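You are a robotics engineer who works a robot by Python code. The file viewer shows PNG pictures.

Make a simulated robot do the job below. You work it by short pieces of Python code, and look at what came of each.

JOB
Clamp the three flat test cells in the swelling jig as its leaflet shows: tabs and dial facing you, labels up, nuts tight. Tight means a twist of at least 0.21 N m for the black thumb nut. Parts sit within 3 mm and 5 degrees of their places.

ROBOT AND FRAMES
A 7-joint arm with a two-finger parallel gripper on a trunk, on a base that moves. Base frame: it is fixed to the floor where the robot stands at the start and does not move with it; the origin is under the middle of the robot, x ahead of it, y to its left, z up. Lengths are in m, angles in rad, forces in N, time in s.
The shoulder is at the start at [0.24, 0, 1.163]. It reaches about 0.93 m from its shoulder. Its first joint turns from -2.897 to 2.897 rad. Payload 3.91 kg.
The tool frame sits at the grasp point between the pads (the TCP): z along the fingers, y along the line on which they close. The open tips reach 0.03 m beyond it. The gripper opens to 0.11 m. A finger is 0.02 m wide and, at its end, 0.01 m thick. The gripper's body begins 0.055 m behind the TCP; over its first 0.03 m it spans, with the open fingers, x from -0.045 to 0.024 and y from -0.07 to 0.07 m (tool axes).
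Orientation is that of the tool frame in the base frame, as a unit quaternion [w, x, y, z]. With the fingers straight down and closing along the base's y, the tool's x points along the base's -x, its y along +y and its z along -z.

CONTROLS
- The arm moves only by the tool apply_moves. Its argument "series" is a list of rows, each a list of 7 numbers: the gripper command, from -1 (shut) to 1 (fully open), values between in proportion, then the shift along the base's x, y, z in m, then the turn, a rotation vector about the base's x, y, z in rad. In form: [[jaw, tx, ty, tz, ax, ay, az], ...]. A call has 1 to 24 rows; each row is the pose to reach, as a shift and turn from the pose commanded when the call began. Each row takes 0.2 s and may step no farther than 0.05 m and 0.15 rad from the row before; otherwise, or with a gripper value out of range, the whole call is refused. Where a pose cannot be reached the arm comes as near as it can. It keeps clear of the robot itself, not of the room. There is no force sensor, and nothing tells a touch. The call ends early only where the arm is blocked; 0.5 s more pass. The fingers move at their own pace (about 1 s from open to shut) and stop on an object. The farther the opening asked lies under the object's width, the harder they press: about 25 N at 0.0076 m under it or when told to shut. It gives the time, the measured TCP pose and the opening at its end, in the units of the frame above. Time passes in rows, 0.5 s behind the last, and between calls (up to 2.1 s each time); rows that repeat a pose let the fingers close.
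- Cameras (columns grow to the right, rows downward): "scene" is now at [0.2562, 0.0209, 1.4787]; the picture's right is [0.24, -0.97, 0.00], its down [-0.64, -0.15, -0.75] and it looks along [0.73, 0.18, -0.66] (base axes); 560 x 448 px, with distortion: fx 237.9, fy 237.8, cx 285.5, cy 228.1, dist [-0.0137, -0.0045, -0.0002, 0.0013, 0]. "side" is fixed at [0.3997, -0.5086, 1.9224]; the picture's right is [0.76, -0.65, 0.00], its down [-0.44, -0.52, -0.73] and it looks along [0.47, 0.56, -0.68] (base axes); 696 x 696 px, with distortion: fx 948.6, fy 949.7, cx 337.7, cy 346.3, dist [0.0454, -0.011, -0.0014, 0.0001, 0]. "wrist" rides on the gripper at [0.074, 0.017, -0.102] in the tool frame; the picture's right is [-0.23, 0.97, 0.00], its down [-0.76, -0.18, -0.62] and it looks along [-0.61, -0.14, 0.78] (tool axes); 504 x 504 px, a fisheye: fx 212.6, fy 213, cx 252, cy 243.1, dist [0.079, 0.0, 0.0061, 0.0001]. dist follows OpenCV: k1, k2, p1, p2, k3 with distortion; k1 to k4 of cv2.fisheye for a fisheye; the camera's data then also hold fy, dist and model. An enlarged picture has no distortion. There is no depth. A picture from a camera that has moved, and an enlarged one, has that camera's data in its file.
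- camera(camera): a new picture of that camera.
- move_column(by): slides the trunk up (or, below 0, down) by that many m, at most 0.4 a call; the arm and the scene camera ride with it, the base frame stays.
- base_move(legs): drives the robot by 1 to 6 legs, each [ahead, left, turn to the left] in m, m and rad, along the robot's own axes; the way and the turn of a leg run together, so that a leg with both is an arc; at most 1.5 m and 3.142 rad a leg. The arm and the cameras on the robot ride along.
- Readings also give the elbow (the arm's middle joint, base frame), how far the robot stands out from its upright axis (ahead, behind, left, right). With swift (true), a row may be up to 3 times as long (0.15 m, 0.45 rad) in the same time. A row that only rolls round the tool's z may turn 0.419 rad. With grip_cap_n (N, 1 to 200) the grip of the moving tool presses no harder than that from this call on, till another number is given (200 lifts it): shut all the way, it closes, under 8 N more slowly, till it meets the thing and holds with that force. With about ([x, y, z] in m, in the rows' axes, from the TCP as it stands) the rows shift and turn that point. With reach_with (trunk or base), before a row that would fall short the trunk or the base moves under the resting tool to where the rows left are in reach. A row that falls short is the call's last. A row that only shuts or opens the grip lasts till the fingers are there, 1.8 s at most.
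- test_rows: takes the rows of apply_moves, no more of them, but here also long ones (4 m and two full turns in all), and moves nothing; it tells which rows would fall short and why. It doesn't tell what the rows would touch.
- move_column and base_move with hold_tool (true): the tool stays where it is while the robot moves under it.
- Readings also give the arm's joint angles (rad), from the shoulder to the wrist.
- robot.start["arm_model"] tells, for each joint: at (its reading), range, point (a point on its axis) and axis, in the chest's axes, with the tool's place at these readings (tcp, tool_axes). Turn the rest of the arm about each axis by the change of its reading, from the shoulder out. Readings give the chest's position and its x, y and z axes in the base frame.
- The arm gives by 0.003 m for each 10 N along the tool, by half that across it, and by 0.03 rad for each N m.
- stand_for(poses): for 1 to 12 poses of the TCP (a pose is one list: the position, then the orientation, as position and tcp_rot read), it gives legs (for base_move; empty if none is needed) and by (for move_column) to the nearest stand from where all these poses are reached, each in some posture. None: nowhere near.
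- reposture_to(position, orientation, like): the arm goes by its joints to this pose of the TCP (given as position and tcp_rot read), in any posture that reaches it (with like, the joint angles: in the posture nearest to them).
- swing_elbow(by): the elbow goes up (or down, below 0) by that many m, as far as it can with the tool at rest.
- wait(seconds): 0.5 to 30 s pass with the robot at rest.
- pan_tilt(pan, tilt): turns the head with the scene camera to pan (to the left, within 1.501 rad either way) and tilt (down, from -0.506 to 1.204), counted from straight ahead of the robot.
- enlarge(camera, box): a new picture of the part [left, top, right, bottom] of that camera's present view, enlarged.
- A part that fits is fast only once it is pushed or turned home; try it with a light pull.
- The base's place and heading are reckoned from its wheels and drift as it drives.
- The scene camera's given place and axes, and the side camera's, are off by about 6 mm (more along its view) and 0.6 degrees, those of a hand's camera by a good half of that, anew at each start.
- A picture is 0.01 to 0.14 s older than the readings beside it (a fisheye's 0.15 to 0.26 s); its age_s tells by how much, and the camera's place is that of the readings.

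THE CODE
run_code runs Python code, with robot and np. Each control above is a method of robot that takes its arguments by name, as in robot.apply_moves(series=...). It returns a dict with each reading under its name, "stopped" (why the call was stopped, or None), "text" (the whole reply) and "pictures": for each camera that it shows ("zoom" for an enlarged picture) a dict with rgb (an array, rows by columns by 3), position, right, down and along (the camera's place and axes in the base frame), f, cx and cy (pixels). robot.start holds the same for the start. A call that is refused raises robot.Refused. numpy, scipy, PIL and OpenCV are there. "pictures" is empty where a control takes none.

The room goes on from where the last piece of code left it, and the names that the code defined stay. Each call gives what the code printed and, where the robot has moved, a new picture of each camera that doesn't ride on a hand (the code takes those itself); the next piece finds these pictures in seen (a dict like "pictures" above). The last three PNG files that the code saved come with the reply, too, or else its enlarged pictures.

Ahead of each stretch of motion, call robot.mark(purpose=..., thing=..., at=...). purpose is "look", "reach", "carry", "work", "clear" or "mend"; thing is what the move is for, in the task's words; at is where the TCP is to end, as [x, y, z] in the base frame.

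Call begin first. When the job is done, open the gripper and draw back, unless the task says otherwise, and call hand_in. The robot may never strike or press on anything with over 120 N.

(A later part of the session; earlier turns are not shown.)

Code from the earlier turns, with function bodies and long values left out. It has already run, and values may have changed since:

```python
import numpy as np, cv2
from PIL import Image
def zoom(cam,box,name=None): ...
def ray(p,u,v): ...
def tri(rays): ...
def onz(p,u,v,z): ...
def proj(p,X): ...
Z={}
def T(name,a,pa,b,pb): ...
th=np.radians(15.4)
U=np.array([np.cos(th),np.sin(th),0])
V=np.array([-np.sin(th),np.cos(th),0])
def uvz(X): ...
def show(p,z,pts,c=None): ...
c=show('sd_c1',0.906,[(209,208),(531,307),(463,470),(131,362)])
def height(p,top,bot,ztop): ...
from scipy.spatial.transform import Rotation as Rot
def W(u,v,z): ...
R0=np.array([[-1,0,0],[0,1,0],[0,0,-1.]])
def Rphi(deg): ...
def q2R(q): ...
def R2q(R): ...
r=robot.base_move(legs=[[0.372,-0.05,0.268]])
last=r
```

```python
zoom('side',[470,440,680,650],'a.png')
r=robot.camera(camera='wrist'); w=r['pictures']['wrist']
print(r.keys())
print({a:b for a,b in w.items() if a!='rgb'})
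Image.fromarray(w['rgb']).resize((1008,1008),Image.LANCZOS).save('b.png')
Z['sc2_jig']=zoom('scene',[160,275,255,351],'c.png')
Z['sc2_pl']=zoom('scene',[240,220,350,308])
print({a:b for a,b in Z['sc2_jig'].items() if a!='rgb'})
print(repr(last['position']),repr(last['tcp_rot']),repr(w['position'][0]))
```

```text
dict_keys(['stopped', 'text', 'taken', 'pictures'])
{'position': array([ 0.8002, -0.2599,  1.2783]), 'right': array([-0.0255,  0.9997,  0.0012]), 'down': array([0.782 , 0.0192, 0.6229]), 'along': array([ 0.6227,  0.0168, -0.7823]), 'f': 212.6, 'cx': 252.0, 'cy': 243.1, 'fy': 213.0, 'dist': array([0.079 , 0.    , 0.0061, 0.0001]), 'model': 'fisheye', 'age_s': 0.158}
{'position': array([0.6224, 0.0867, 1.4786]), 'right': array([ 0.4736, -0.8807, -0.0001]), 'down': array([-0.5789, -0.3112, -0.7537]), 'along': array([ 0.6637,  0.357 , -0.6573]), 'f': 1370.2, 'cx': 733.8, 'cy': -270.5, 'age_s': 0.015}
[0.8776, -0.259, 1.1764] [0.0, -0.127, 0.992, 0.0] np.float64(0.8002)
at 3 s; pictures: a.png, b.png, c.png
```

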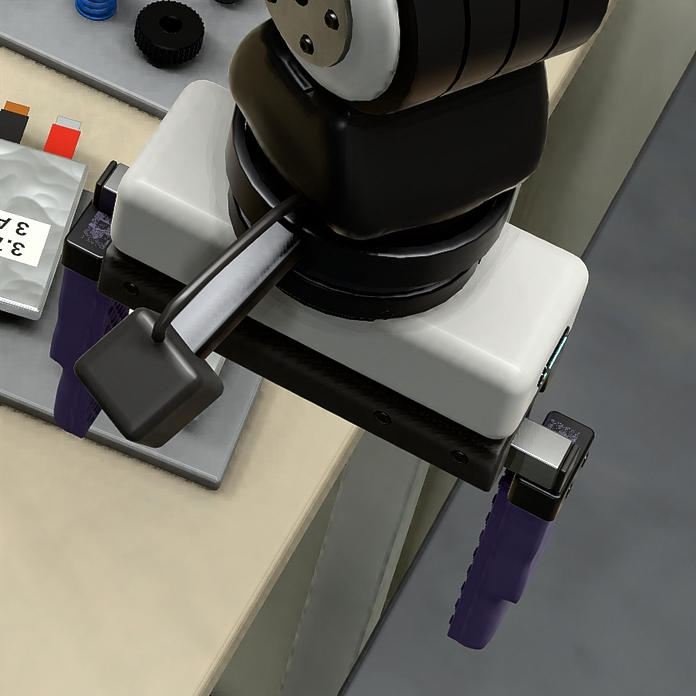

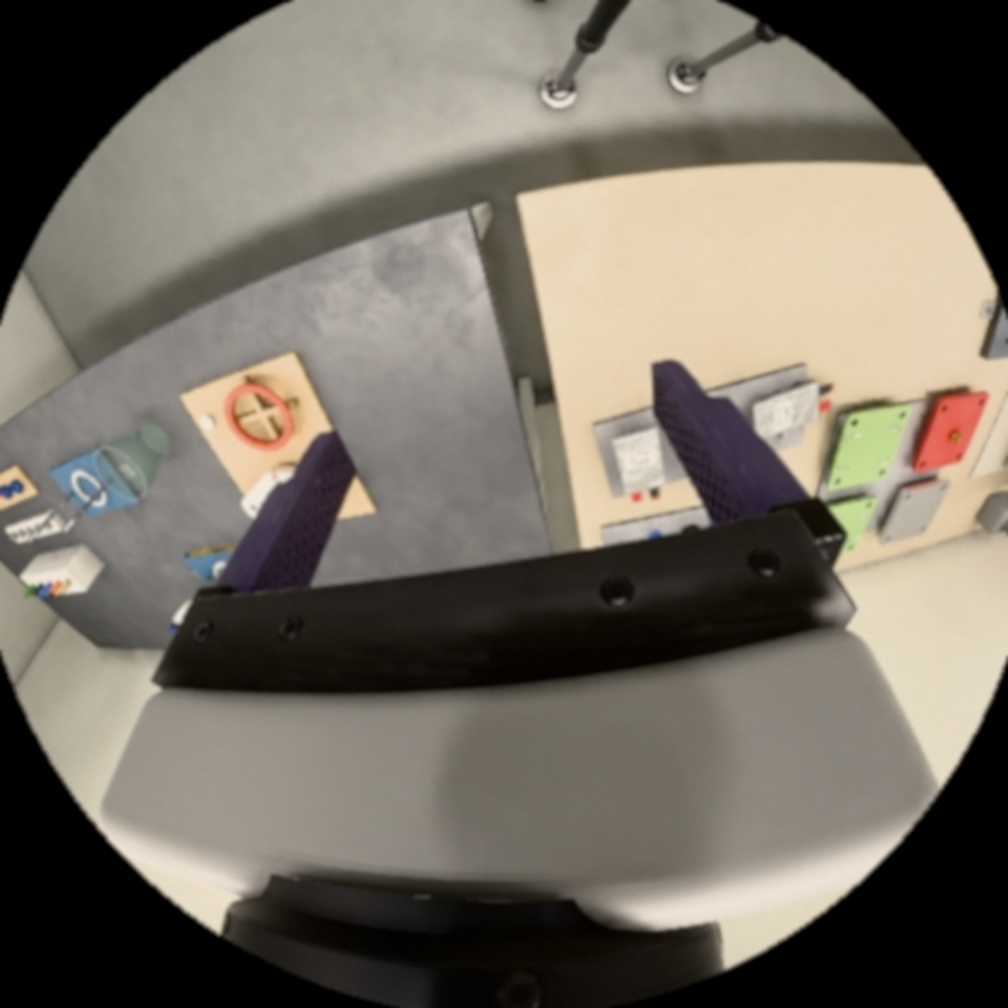

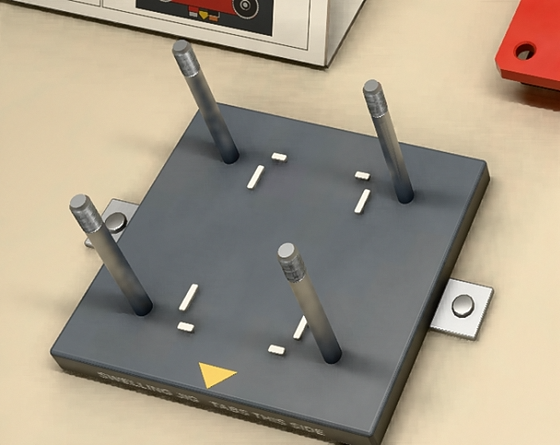

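```python
VW={}
def wfull():
    return robot.camera(camera='wrist')['pictures']['wrist']
def wzoom(w,X,half=42,name=None):
    c=proj(w,X)[0]
    c=np.clip(c,half,504-half)
    b=[int(round(c[0]-half)),int(round(c[1]-half))]; b=b+[b[0]+2*half,b[1]+2*half]
    return zoom('wrist',b,name)
VW['p0']={'full':w}
VW['p0']['g1']=wzoom(w,W(1.036,-0.0675,0.911),42,'a.png')
VW['p0']['red']=wzoom(w,W(1.038,0.084,0.911),42)
VW['p0']['c1']=wzoom(w,W(0.964,-0.2,0.906),42)
VW['p0']['c3']=wzoom(w,W(0.998,-0.374,0.906),42)
for k in ['g1','c3']:
    print({a:b for a,b in VW['p0'][k].items() if a!='rgb'},VW['p0'][k]['rgb'].shape)
VW['p0']['fR']=zoom('wrist',[300,160,384,244],'b.png')
VW['p0']['fL']=zoom('wrist',[118,195,202,279],'c.png')
```

```text
{'position': array([ 0.8002, -0.2599,  1.2783]), 'right': array([-0.0255,  0.9997,  0.0012]), 'down': array([0.782 , 0.0192, 0.6229]), 'along': array([ 0.6227,  0.0168, -0.7823]), 'f': 637.7, 'cx': -482.4, 'cy': 340.6, 'age_s': 0.158} (504, 504, 3)
{'position': array([ 0.8002, -0.2599,  1.2783]), 'right': array([-0.0255,  0.9997,  0.0012]), 'down': array([0.782 , 0.0192, 0.6229]), 'along': array([ 0.6227,  0.0168, -0.7823]), 'f': 1130.0, 'cx': -155.1, 'cy': 317.4, 'age_s': 0.158} (504, 504, 3)
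at 3 s; pictures: a.png, b.png, c.png
```

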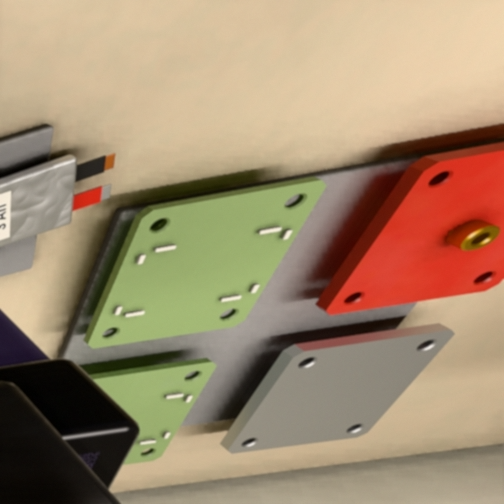

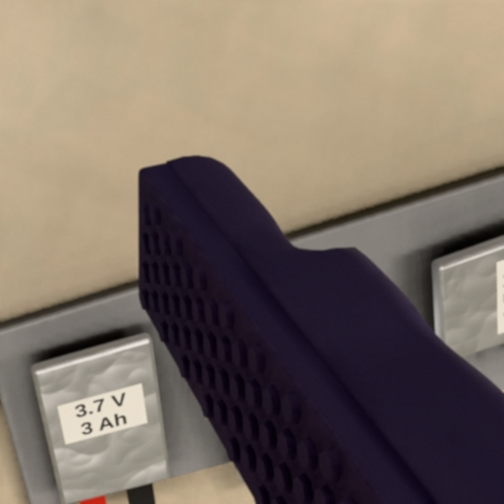

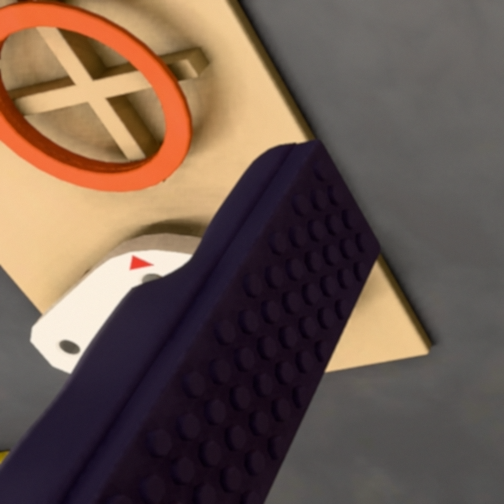

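```python
# nominal wrist mount from readings
def camR(p): 
    M=np.stack([p['right'],p['down'],p['along']],1); u_,s_,vt=np.linalg.svd(M); return u_@vt
w0=robot.start['pictures']['wrist']
Rt0=Rot.from_euler('z',-0.002).as_matrix()@R0
am=robot.start['arm_model']
Rt0=np.array(robot.start['chest axes']).T@np.array(am['tool_axes']).T
print(robot.start['chest axes'],robot.start['position'],robot.start['tcp_rot'])
Rt0=q2R(robot.start['tcp_rot']); Rt1=q2R(last['tcp_rot'])
print(Rt0.T@camR(w0), Rt0.T@(w0['position']-robot.start['position']))
print(Rt1.T@camR(w), Rt1.T@(w['position']-last['position']))
def jawv(wd): return float(np.clip(2*wd/0.11-1,-1,1))
def Rof(s):  # s=[u,v,z,phi(deg),tilt about U(deg),tilt about V(deg),width]
    return Rot.from_rotvec(np.radians(s[4])*U+np.radians(s[5])*V).as_matrix()@Rphi(s[3])
def meas(r,near=None):
    R=q2R(r['tcp_rot']); p=uvz(r['position'])
    z=-R[:,2]; ax=np.cross([0,0,1],z); n=np.linalg.norm(ax); rv=ax/n*np.arctan2(n,z[2]) if n>1e-9 else np.zeros(3)
    Ry=Rot.from_rotvec(rv).as_matrix().T@R@R0.T
    ph=np.degrees(np.arctan2(Ry[1,0],Ry[0,0])-th)
    if near is not None: ph=near+(ph-near+180)%360-180
    return np.array([*p,ph,np.degrees(rv@U),np.degrees(rv@V),r['gripper_width']])
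CMD=meas(last,0); CMD[6]=0.11; print(CMD)
def dense(pts,blend):
    pts=[np.array(p,float) for p in pts]; out=[pts[0]]
    for i in range(1,len(pts)):
        if i<len(pts)-1 and blend[i-1]>0:
            a,b,c=pts[i-1],pts[i],pts[i+1]
            la=max(np.linalg.norm((b-a)[:3]),1e-6);lc=max(np.linalg.norm((c-b)[:3]),1e-6)
            fa=min(blend[i-1]/la,0.5 if i>1 else 1.0);fc=min(blend[i-1]/lc,0.5 if i<len(pts)-2 else 1.0)
            A=b+(a-b)*fa;C=b+(c-b)*fc;s=out[-1]
            out+=[s+(A-s)*t for t in np.linspace(0,1,60)[1:]]
            out+=[(1-t)**2*A+2*t*(1-t)*b+t*t*C for t in np.linspace(0,1,60)[1:]]
        else:
            s=out[-1];out+=[s+(pts[i]-s)*t for t in np.linspace(0,1,120)[1:]]
    return np.array(out)
def plan(wps,blend=None,v=0.045,wr=0.14,ease=True,start=None):
    s0=CMD if start is None else start
    pts=[s0]+[np.array(p,float) for p in wps]
    if blend is None: blend=[0.04]*len(wps)
    D=dense(pts,blend); d=np.diff(D,axis=0)
    c=np.maximum(np.linalg.norm(d[:,:3],axis=1)/v,np.radians(np.linalg.norm(d[:,3:6],axis=1))/wr)+1e-9
    S=np.r_[0,np.cumsum(c)];L=S[-1]
    for n in range(1,200):
        wt=np.ones(n)
        if ease and n>=3: wt[0]=0.55;wt[-1]=0.4
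        if ease and n>=6: wt[-2]=0.8
        if wt.sum()>=L: break
    s=np.cumsum(wt)/wt.sum()*L
    return [np.array([np.interp(x,S,D[:,k]) for k in range(7)]) for x in s]
def torows(states,s0):
    rows=[];Rs=Rof(s0);prev=np.zeros(3)
    for s in states:
        rv=Rot.from_matrix(Rof(s)@Rs.T).as_rotvec();n=np.linalg.norm(rv)
        if n>1e-6:
            alt=rv/n*(n-2*np.pi)
            if np.linalg.norm(alt-prev)<np.linalg.norm(rv-prev): rv=alt
        prev=rv
        rows.append([jawv(s[6])]+(W(*s[:3])-W(*s0[:3])).tolist()+rv.tolist())
    return rows
def run(states,quiet=False,**kw):
    global CMD,last
    while states:
        part,states=states[:24],states[24:]
        last=robot.apply_moves(series=torows(part,CMD),**kw)
        CMD=np.array(part[-1],float)
        if last['stopped']: print('STOPPED',last['stopped'],last['text']); break
    m=meas(last,CMD[3])
    if not quiet: print('t',last['time'],'meas',m,'\n  err mm',np.round((m-CMD)[:3]*1000,1),'deg',np.round((m-CMD)[3:6],2),'q',last['joint angles'])
    return m
def test(states): 
    r=robot.test_rows(series=torows(states[:24],CMD)); print(len(states),r['text'])
st=plan([[0.88,-0.33,1.10,50,0,0,0.11],[0.964,-0.2,0.99,102,0,0,0.08]]); test(st)
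```

```text
[[1.0, 0.0, 0.0], [0.0, 1.0, 0.0], [0.0, 0.0, 1.0]] [0.4159, -0.3783, 1.1753] [0.0, -0.001, 1.0, 0.0]
[[-0.2294 -0.7606 -0.6074]
 [ 0.9733 -0.1791 -0.1433]
 [ 0.0002 -0.6241  0.7814]] [ 0.0732  0.02   -0.1016]
[[-0.2272 -0.7617 -0.6069]
 [ 0.9739 -0.1784 -0.1406]
 [-0.0012 -0.6229  0.7823]] [ 0.0751  0.0186 -0.1019]
[ 0.7773 -0.4828  1.1764 -0.8089  0.      0.      0.11  ]
15 every row is in reach
at 3 s; pictures: scene, side
```

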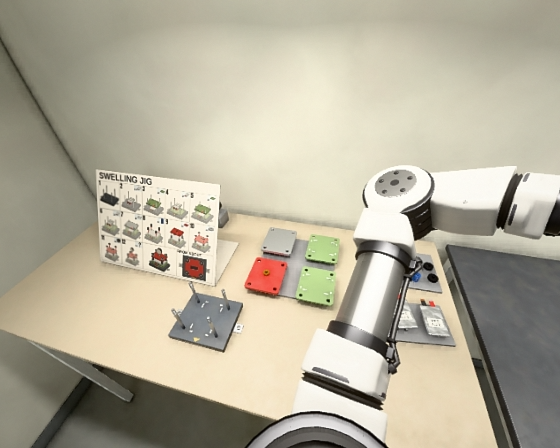

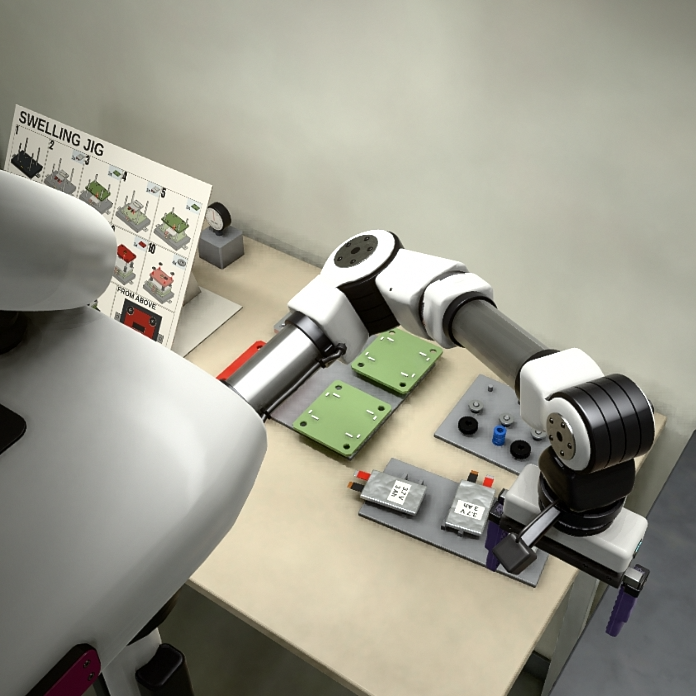

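```python
LOG={}
def snap(name):
    w=wfull(); VW[name]={'full':w}; LOG[name]={'cmd':CMD.copy(),'r':{k:v for k,v in last.items() if k!='pictures'}}
    return w
LOG['p0']={'cmd':CMD.copy(),'r':{k:v for k,v in last.items() if k!='pictures'}}
def big(w,name='a.png'): Image.fromarray(w['rgb']).resize((1008,1008),Image.LANCZOS).save(name)
run(plan([[0.89,-0.32,1.075,55,0,0,0.11]]))
w=snap('p1'); big(w)
print(last['text'])
```

```text
t 4.9 meas [ 0.8912 -0.3196  1.0742 55.2224 -0.1468  0.0687  0.1103] 
  err mm [ 1.2  0.4 -0.8] deg [ 0.22 -0.15  0.07] q [-0.529, 1.796, 1.326, 2.246, 1.243, 1.613, 0.412]
time: 4.9
position: [0.9441, -0.0715, 1.0742]
tcp_rot: [-0.001, -0.578, 0.816, -0.001]
gripper_width: 0.1103
joint angles: [-0.529, 1.796, 1.326, 2.246, 1.243, 1.613, 0.412]
elbow: [0.8816, 0.2845, 1.2526]
joints allow a turn about the tool's z of: [2.618, -3.491]
trunk travel left (down, up): [-0.678, 0.005]
robot x, y, heading: [0.3818, 0.0005, 0.259]
stands out: [0.626, 0.34, 0.34, 0.34]
chest position: [0.5152, 0.0383, 1.1626]
chest axes: [[0.9676, 0.2526, 0.0], [-0.2526, 0.9676, -0.0002], [0.0, 0.0002, 1.0]]
head pan, tilt: [0.237, 0.717]
at 5 s; pictures: scene, side, a.png
```

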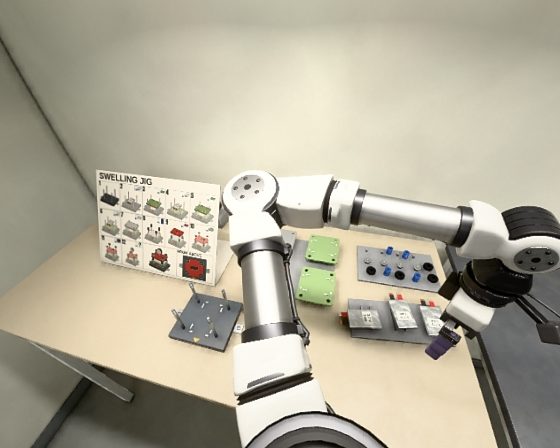

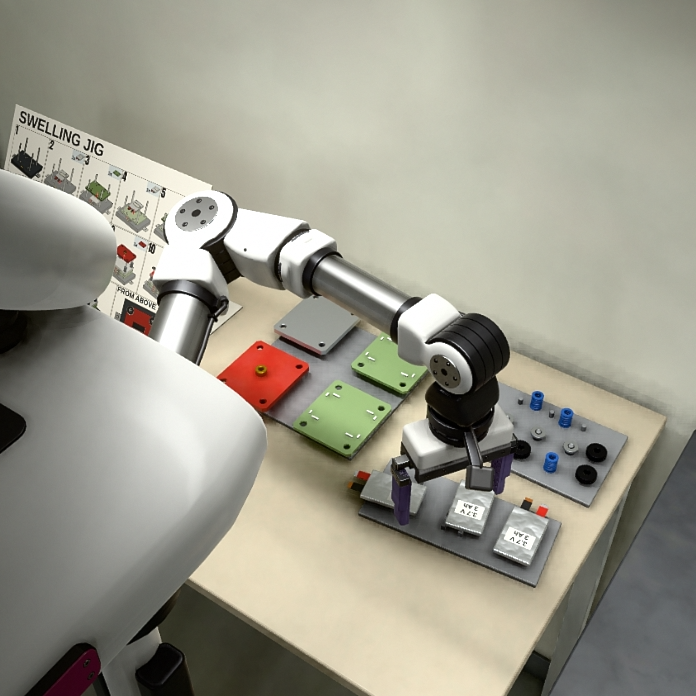

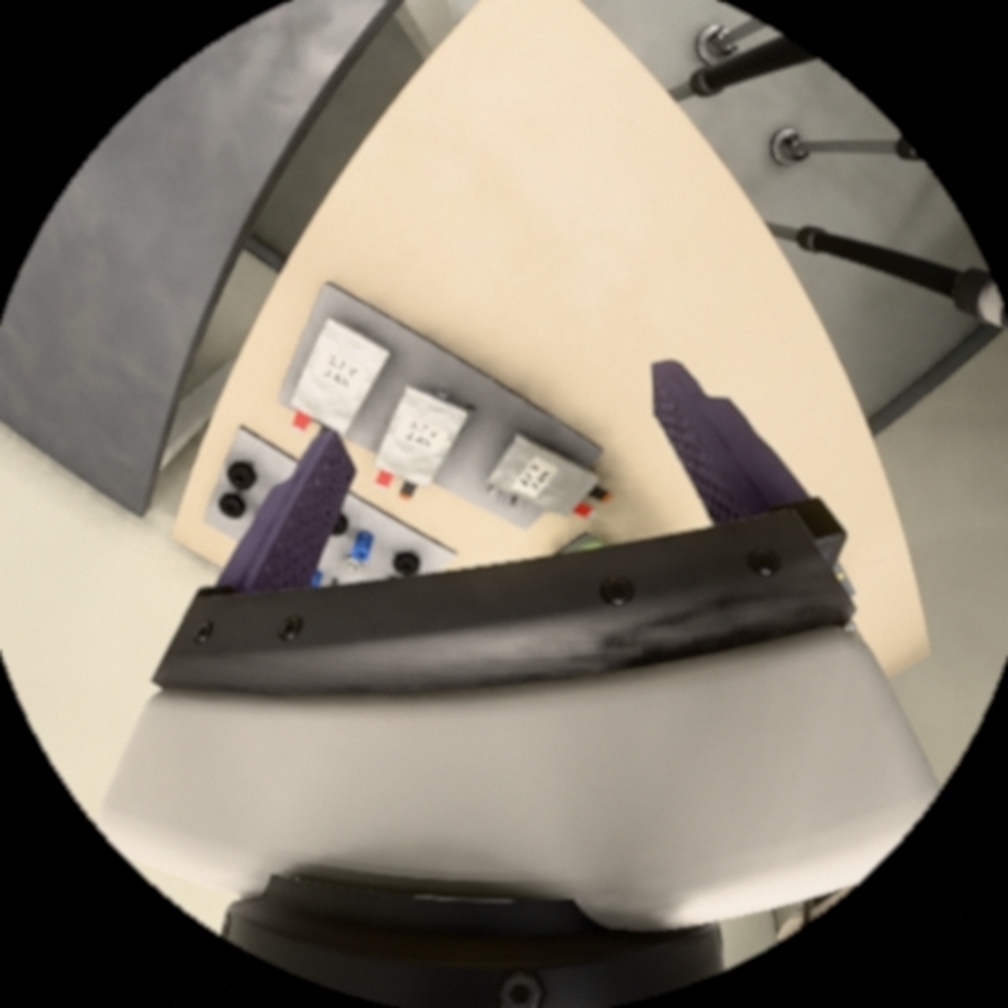

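```python
VW['p1']['c1']=wzoom(w,W(0.964,-0.2,0.906),42,'a.png')
VW['p1']['c2']=wzoom(w,W(1.001,-0.298,0.906),42,'b.png')
VW['p1']['c3']=wzoom(w,W(0.998,-0.374,0.906),42,'c.png')
Z['sc2_cell']=zoom('scene',[335,275,445,363])
Z['sc2_tr']=zoom('scene',[350,230,445,306])
```

```text
at 5 s; pictures: a.png, b.png, c.png
```

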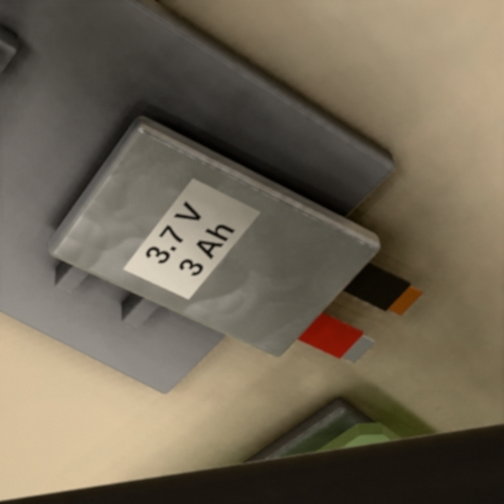

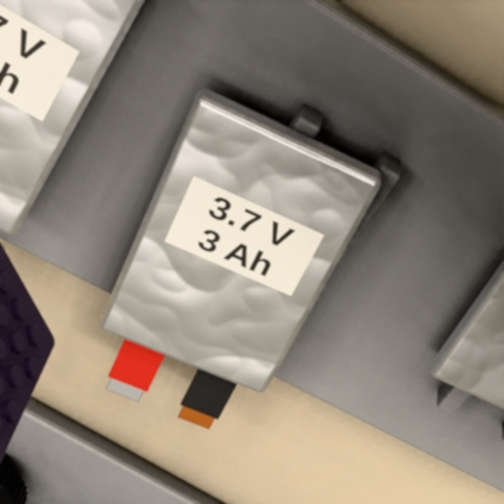

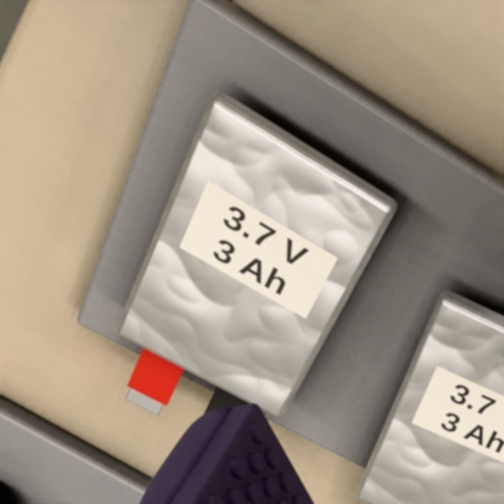

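```python
zoom('scene',[410,250,560,370],'a.png')
Image.fromarray(Z['sc2_cell']['rgb']).save('b.png')
Image.fromarray(Z['sc2_tr']['rgb']).save('c.png')
```

```text
at 5 s; pictures: a.png, b.png, c.png
```

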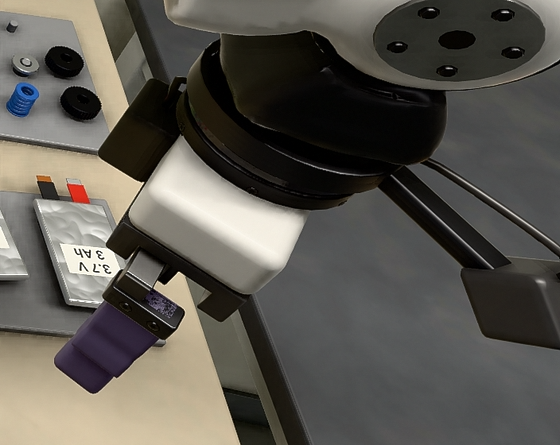

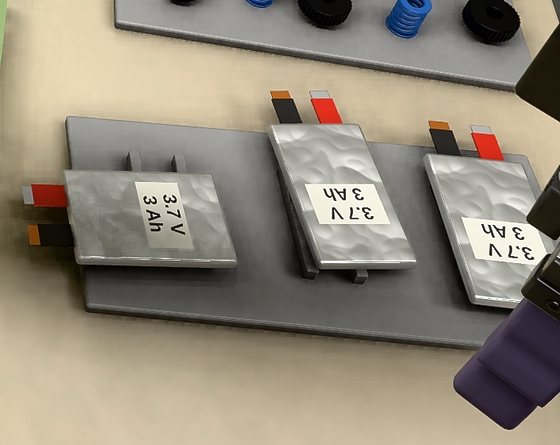

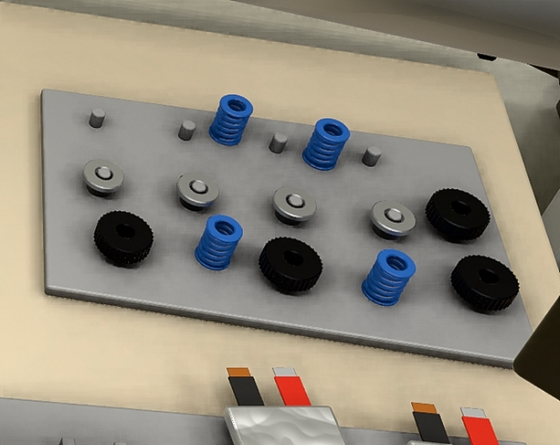

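```python
for k,pts in [('c1',[(143,120),(379,243),(279,357),(49,251)]),('c2',[(203,94),(381,178),(263,391),(103,327)]),('c3',[(220,98),(396,206),(278,416),(122,333)])]:
    X=np.array([uvz(onz(VW['p1'][k],*q,0.906)) for q in pts]); print(k,X.mean(0),np.linalg.norm(X-np.roll(X,1,0),axis=1))
```

```text
c1 [ 0.9681 -0.2078  0.906 ] [0.0492 0.0766 0.0487 0.0779]
c2 [ 1.005  -0.3043  0.906 ] [0.0784 0.0474 0.0783 0.0474]
c3 [ 1.0024 -0.3792  0.906 ] [0.078  0.0471 0.0789 0.0465]
at 5 s; pictures: none, as the robot has not moved
```

```python
run(plan([[0.967,-0.205,0.985,102,0,0,0.08]]))
w=snap('p2'); big(w)
VW['p2']['c1']=wzoom(w,W(0.967,-0.205,0.906),70,'b.png')
VW['p2']['c2']=wzoom(w,W(1.004,-0.303,0.906),70,'c.png')
VW['p2']['c3']=wzoom(w,W(1.002,-0.378,0.906),60)
```

```text
t 7.2 meas [  0.9671  -0.2045   0.9837 102.181    0.0879   0.2408   0.0849] 
  err mm [ 0.1  0.5 -1.3] deg [0.18 0.09 0.24] q [-0.864, 1.723, 1.569, 2.244, 1.447, 1.48, -0.028]
at 7 s; pictures: scene, side, a.png, b.png, c.png
```

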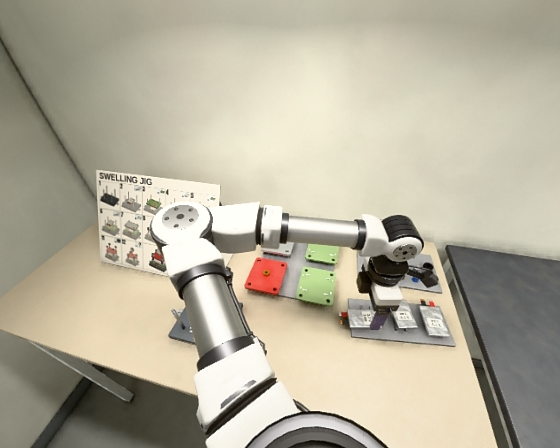

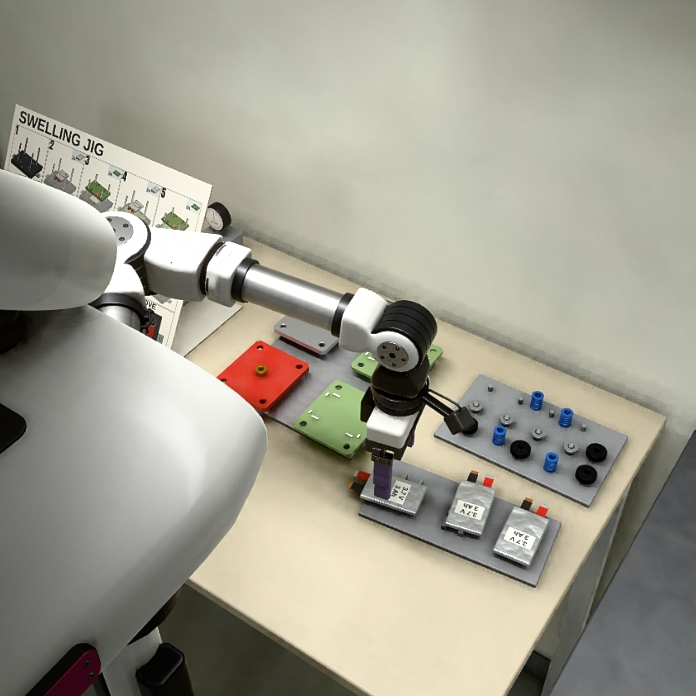

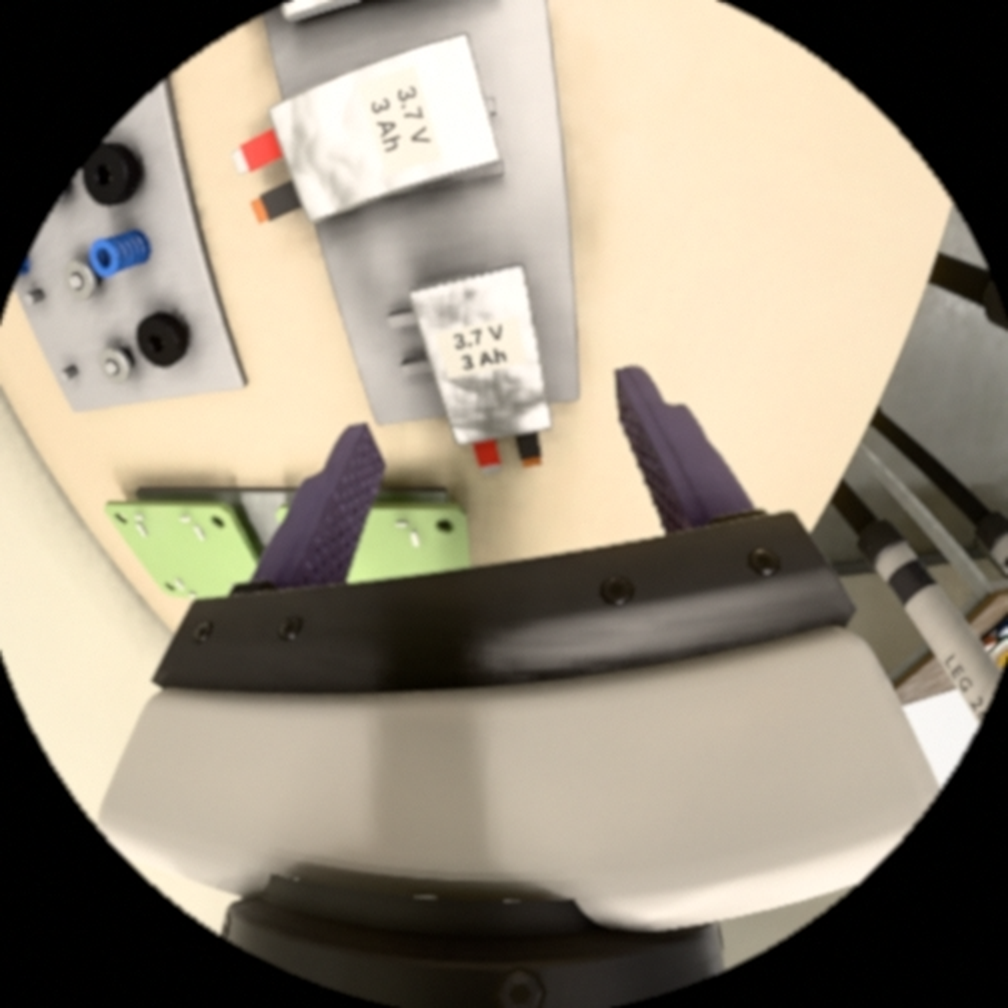

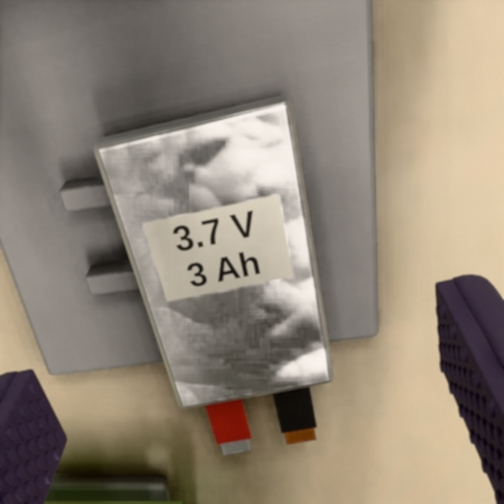

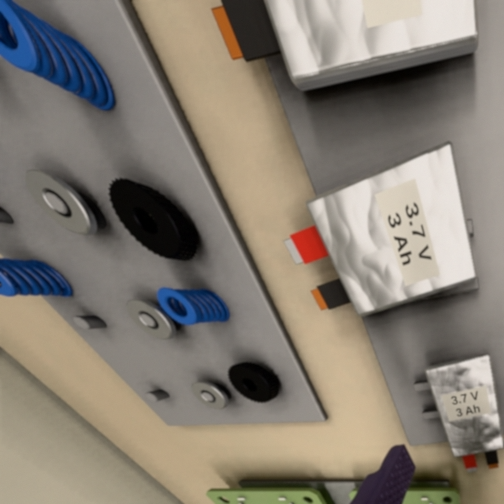

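```python
from scipy.ndimage import map_coordinates,gaussian_filter
from scipy.optimize import least_squares
def prep(p,s=0.9):
    if '_g' not in p: p['_g']=np.stack([gaussian_filter(p['rgb'][...,k].astype(float),s) for k in range(3)],0)
    return p['_g']
def edges(p,pts,nrm,rng=4,sign=0,chan=None):
    G=prep(p); ts=np.arange(-rng-1,rng+1.01,0.25)
    xy=pts[:,None,:]+ts[None,:,None]*nrm[:,None,:]
    prof=np.stack([map_coordinates(G[k],[xy[...,1],xy[...,0]],order=1,mode='nearest') for k in range(3)],-1)
    d=(prof[:,8:]-prof[:,:-8])/2; tt=ts[4:-4]
    if chan is not None: g=d@np.array(chan,float); g=g*sign if sign else np.abs(g)
    elif sign: g=d.mean(-1)*sign
    else: g=np.linalg.norm(d,axis=-1)/np.sqrt(3)
    i=np.argmax(g,1); ok=(i>0)&(i<len(tt)-1); i=np.clip(i,1,len(tt)-2); a=np.arange(len(i))
    y0,y1,y2=g[a,i-1],g[a,i],g[a,i+1]; off=np.clip(0.5*(y0-y2)/np.minimum(y0-2*y1+y2,-1e-9),-1,1)
    t=tt[i]+off*0.25
    H,Wd=G.shape[1:]; e=pts+t[:,None]*nrm
    ok&=(e[:,0]>2)&(e[:,0]<Wd-3)&(e[:,1]>2)&(e[:,1]<H-3)
    return e,np.where(ok,np.maximum(y1,0),0)
def fitline(p,a,b,rng=3,**kw):
    a=np.array(a,float);b=np.array(b,float);d=(b-a)/np.linalg.norm(b-a);n=np.array([-d[1],d[0]])
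    s=np.linspace(0.12,0.88,30);pts=a+s[:,None]*(b-a)
    e,g=edges(p,pts,np.tile(n,(30,1)),rng,**kw);t=(e-pts)@n;wt=np.minimum(g/(np.median(g)+1e-6),1)
    f=least_squares(lambda x:wt*(x[0]+x[1]*(s-.5)-t),[np.median(t),0],loss='cauchy',f_scale=0.3).x
    return a+n*(f[0]-.5*f[1]),b+n*(f[0]+.5*f[1])
def isect(l1,l2):
    h=np.cross(np.cross([*l1[0],1],[*l1[1],1]),np.cross([*l2[0],1],[*l2[1],1]));return h[:2]/h[2]
def fitpoly(p,q,rng=3,**kw):
    q=np.array(q,float)
    for it in range(2):
        L=[fitline(p,q[i],q[(i+1)%len(q)],rng if it==0 else 1.5,**kw) for i in range(len(q))]
        q=np.array([isect(L[i-1],L[i]) for i in range(len(q))])
    return q
def overlay(p,pts,name,scale=2,col=(0,255,255),crop=None):
    im=cv2.resize(np.ascontiguousarray(p['rgb']),None,fx=scale,fy=scale,interpolation=cv2.INTER_CUBIC)
    for q in np.atleast_2d(pts):
        if np.all(np.abs(q)<5000): cv2.circle(im,(int(round(((q[0]+.5)*scale-.5)*16)),int(round(((q[1]+.5)*scale-.5)*16))),20,col,-1,cv2.LINE_AA,4)
    if name: Image.fromarray(im).save(name)
    return im
VW['p2']['c1z']=wzoom(w,W(0.967,-0.205,0.906),52,'a.png')
VW['p2']['c2z']=wzoom(w,W(1.004,-0.303,0.906),42,'b.png')
VW['p2']['g1']=zoom('wrist',[160,215,244,299],'c.png')
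VW['p2']['fR']=zoom('wrist',[280,160,364,244]);VW['p2']['fL']=zoom('wrist',[135,190,219,274])
VW['p2']['tr']=zoom('wrist',[20,120,104,204])
print(last['gripper_width'])
```

```text
0.0849
at 7 s; pictures: a.png, b.png, c.png
```

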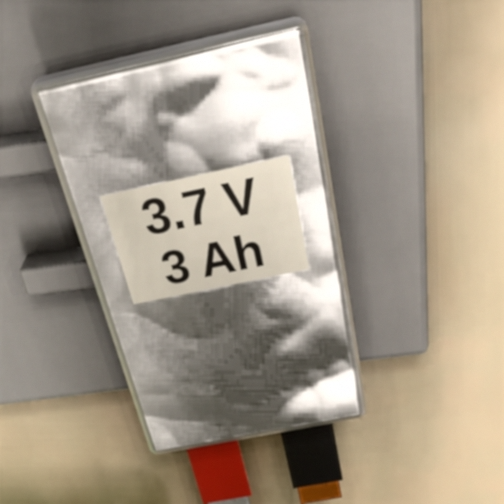

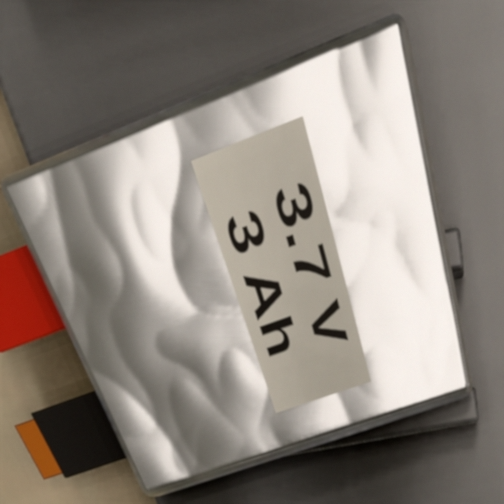

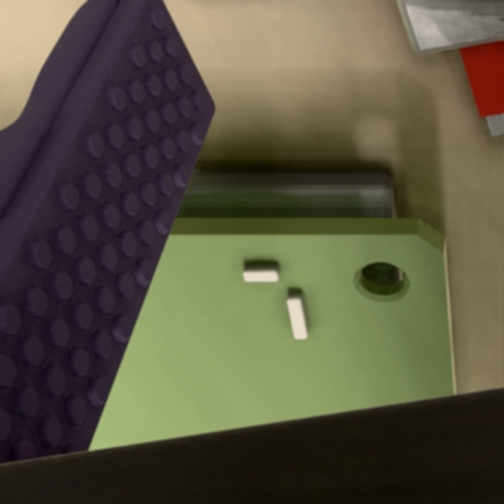

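```python
OBS=[] # (station, pointname, normalized xy, sigma_normalized)
def addobs(st,p,name,uv,sig=0.5):
    OBS.append((st,name,np.array([(uv[0]-p['cx'])/p['f'],(uv[1]-p['cy'])/p['f']]),sig/p['f']))
STN={'side':Z['sd_c1'],'sc1':Z['sc_jig'],'sc2':Z['sc2_cell']}
labs=[('p2',VW['p2']['c1z'],'c1',[(101,195),(289,155),(310,269),(133,304)]),
('p2',VW['p2']['c2z'],'c2',[(303,117),(370,381),(277,413),(192,161)]),
('p1',VW['p1']['c1'],'c1',[(124,268),(192,179),(260,212),(189,298)]),
('p1',VW['p1']['c2'],'c2',[(194,177),(323,235),(292,295),(165,240)]),
('p1',VW['p1']['c3'],'c3',[(209,182),(337,257),(305,318),(180,246)]),
('side',Z['sd_c1'],'c1',[(440,300),(387,418),(294,389),(348,271)]),
('side',Z['sd_c23'],'c2',[(257,361),(97,315),(124,239),(281,285)]),
('side',Z['sd_c23'],'c3',[(554,539),(393,475),(428,400),(587,463)]),
('sc2',Z['sc2_cell'],'c1',[(177,182),(193,249),(149,248),(135,181)]),
('sc2',Z['sc2_cell'],'c2',[(380,224),(316,224),(305,184),(367,183)]),
('p0',VW['p0']['fR'],'c3',[(57,407),(142,383),(147,421),(65,445)])]
for st,p,n,q in labs:
    f=fitpoly(p,q,2.5); print(st,n,np.round(np.abs(f-q).max(),1))
    for i in range(4): addobs(st,p,n+'L%d'%i,f[i],0.6)
def circ(X,r,n=48,a0=0,a1=360):
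    a=np.radians(np.linspace(a0,a1,n,endpoint=False)); return np.asarray(X)+r*np.stack([np.cos(a),np.sin(a),0*a],1)
def fitcirc(p,uv,z,r,rng=3,freer=True,mask=None,**kw):
    X=onz(p,*uv,z); x=np.array([X[0],X[1],r])
    for it in range(4):
        C=circ([x[0],x[1],z],x[2],64);pts=proj(p,C);tg=np.roll(pts,-1,0)-np.roll(pts,1,0);tg/=np.linalg.norm(tg,axis=1)[:,None]
        n=np.stack([tg[:,1],-tg[:,0]],1);n*=np.sign(((pts-pts.mean(0))*n).sum(1))[:,None]
        e,g=edges(p,pts,n,rng if it<2 else min(rng,1.5),**kw);wt=np.minimum(g/(np.median(g)+1e-6),1)
        if mask is not None: wt=wt*mask(n,pts)
        def res(y):
            q=proj(p,circ([y[0]/1e3,y[1]/1e3,z],y[2]/1e3 if freer else r,64));return np.r_[wt*((q-e)*n).sum(1),0.05*(y[2]-r*1e3)]
        s=least_squares(res,x*1e3,loss='cauchy',f_scale=0.4);x=s.x/1e3
    return proj(p,[x[0],x[1],z])[0],x[2],np.median(np.abs(s.fun)),proj(p,circ([x[0],x[1],z],x[2] if freer else r,32))
holes=[('side',Z['sd_g1'],{'g1FL':(115,370),'g1FR':(376,505),'g1BR':(583,277),'g1BL':(327,152)}),
('side',Z['sd_red'],{'redFL':(108,363),'redFR':(347,487),'redBR':(564,277),'redBL':(329,162),'gyFL':(468,36)}),
('p0',VW['p0']['g1'],{'g1FR':(160,225),'g1FL':(294,201),'g1BL':(228,315),'g1BR':(110,332),'redFR':(439,178),'redBR':(352,298),'redBL':(483,278),'gyFR':(307,362),'gyFL':(427,345),'gyBL':(355,429),'gyBR':(249,442)}),
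('p2',VW['p2']['g1'],{'g1FR':(382,281)})]
ims=[]
for st,p,d in holes:
    al=[]
    for n,uv in d.items():
        c,rr,e,pts=fitcirc(p,uv,0.911,0.0055,2); print(st,n,np.round(c-uv,1),round(rr*1e3,2),round(e,2)); al+=list(pts)
        addobs(st,p,n,c,0.7)
    ims.append(overlay(p,al,None))
Image.fromarray(ims[0]).save('a.png');Image.fromarray(ims[2]).save('b.png');Image.fromarray(Z['sc2_pl']['rgb']).resize((1120,896),Image.LANCZOS).save('c.png')
```

```text
p2 c1 3.3
p2 c2 1.6
p1 c1 1.7
p1 c2 1.5
p1 c3 1.8
side c1 1.7
side c2 1.7
side c3 2.5
sc2 c1 1.2
sc2 c2 3.6
p0 c3 1.4
side g1FL [ 0.1 -1.5] 5.73 0.11
side g1FR [-0.4 -0.9] 5.71 0.12
side g1BR [-0.3 -1.3] 5.72 0.12
side g1BL [ 0.5 -1.5] 5.73 0.1
side redFL [-0.5 -1.1] 5.74 0.12
side redFR [-1.  -1.3] 5.73 0.09
side redBR [-0.5 -0.3] 5.74 0.12
side redBL [ 0.1 -0.1] 5.76 0.1
side gyFL [-0.   0.4] 5.77 0.14
p0 g1FR [-1.8 -0.5] 4.44 0.19
p0 g1FL [-0.6 -0.4] 4.69 0.18
p0 g1BL [-0.5 -1.2] 4.49 0.08
p0 g1BR [-0.8  0.1] 4.7 0.09
p0 redFR [-0.6  0.2] 4.4 0.24
p0 redBR [ 0.2 -0.6] 4.32 0.26
p0 redBL [-0.2 -0.9] 4.39 0.31
p0 gyFR [-1.  -0.7] 4.07 0.31
p0 gyFL [-1.2 -0.6] 4.85 0.16
p0 gyBL [ 0.5 -0.9] 6.22 0.08
p0 gyBR [-0.9 -0.9] 4.04 0.28
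p2 g1FR [-0.8  1.2] 5.7 0.12
at 7 s; pictures: a.png, b.png, c.png
```

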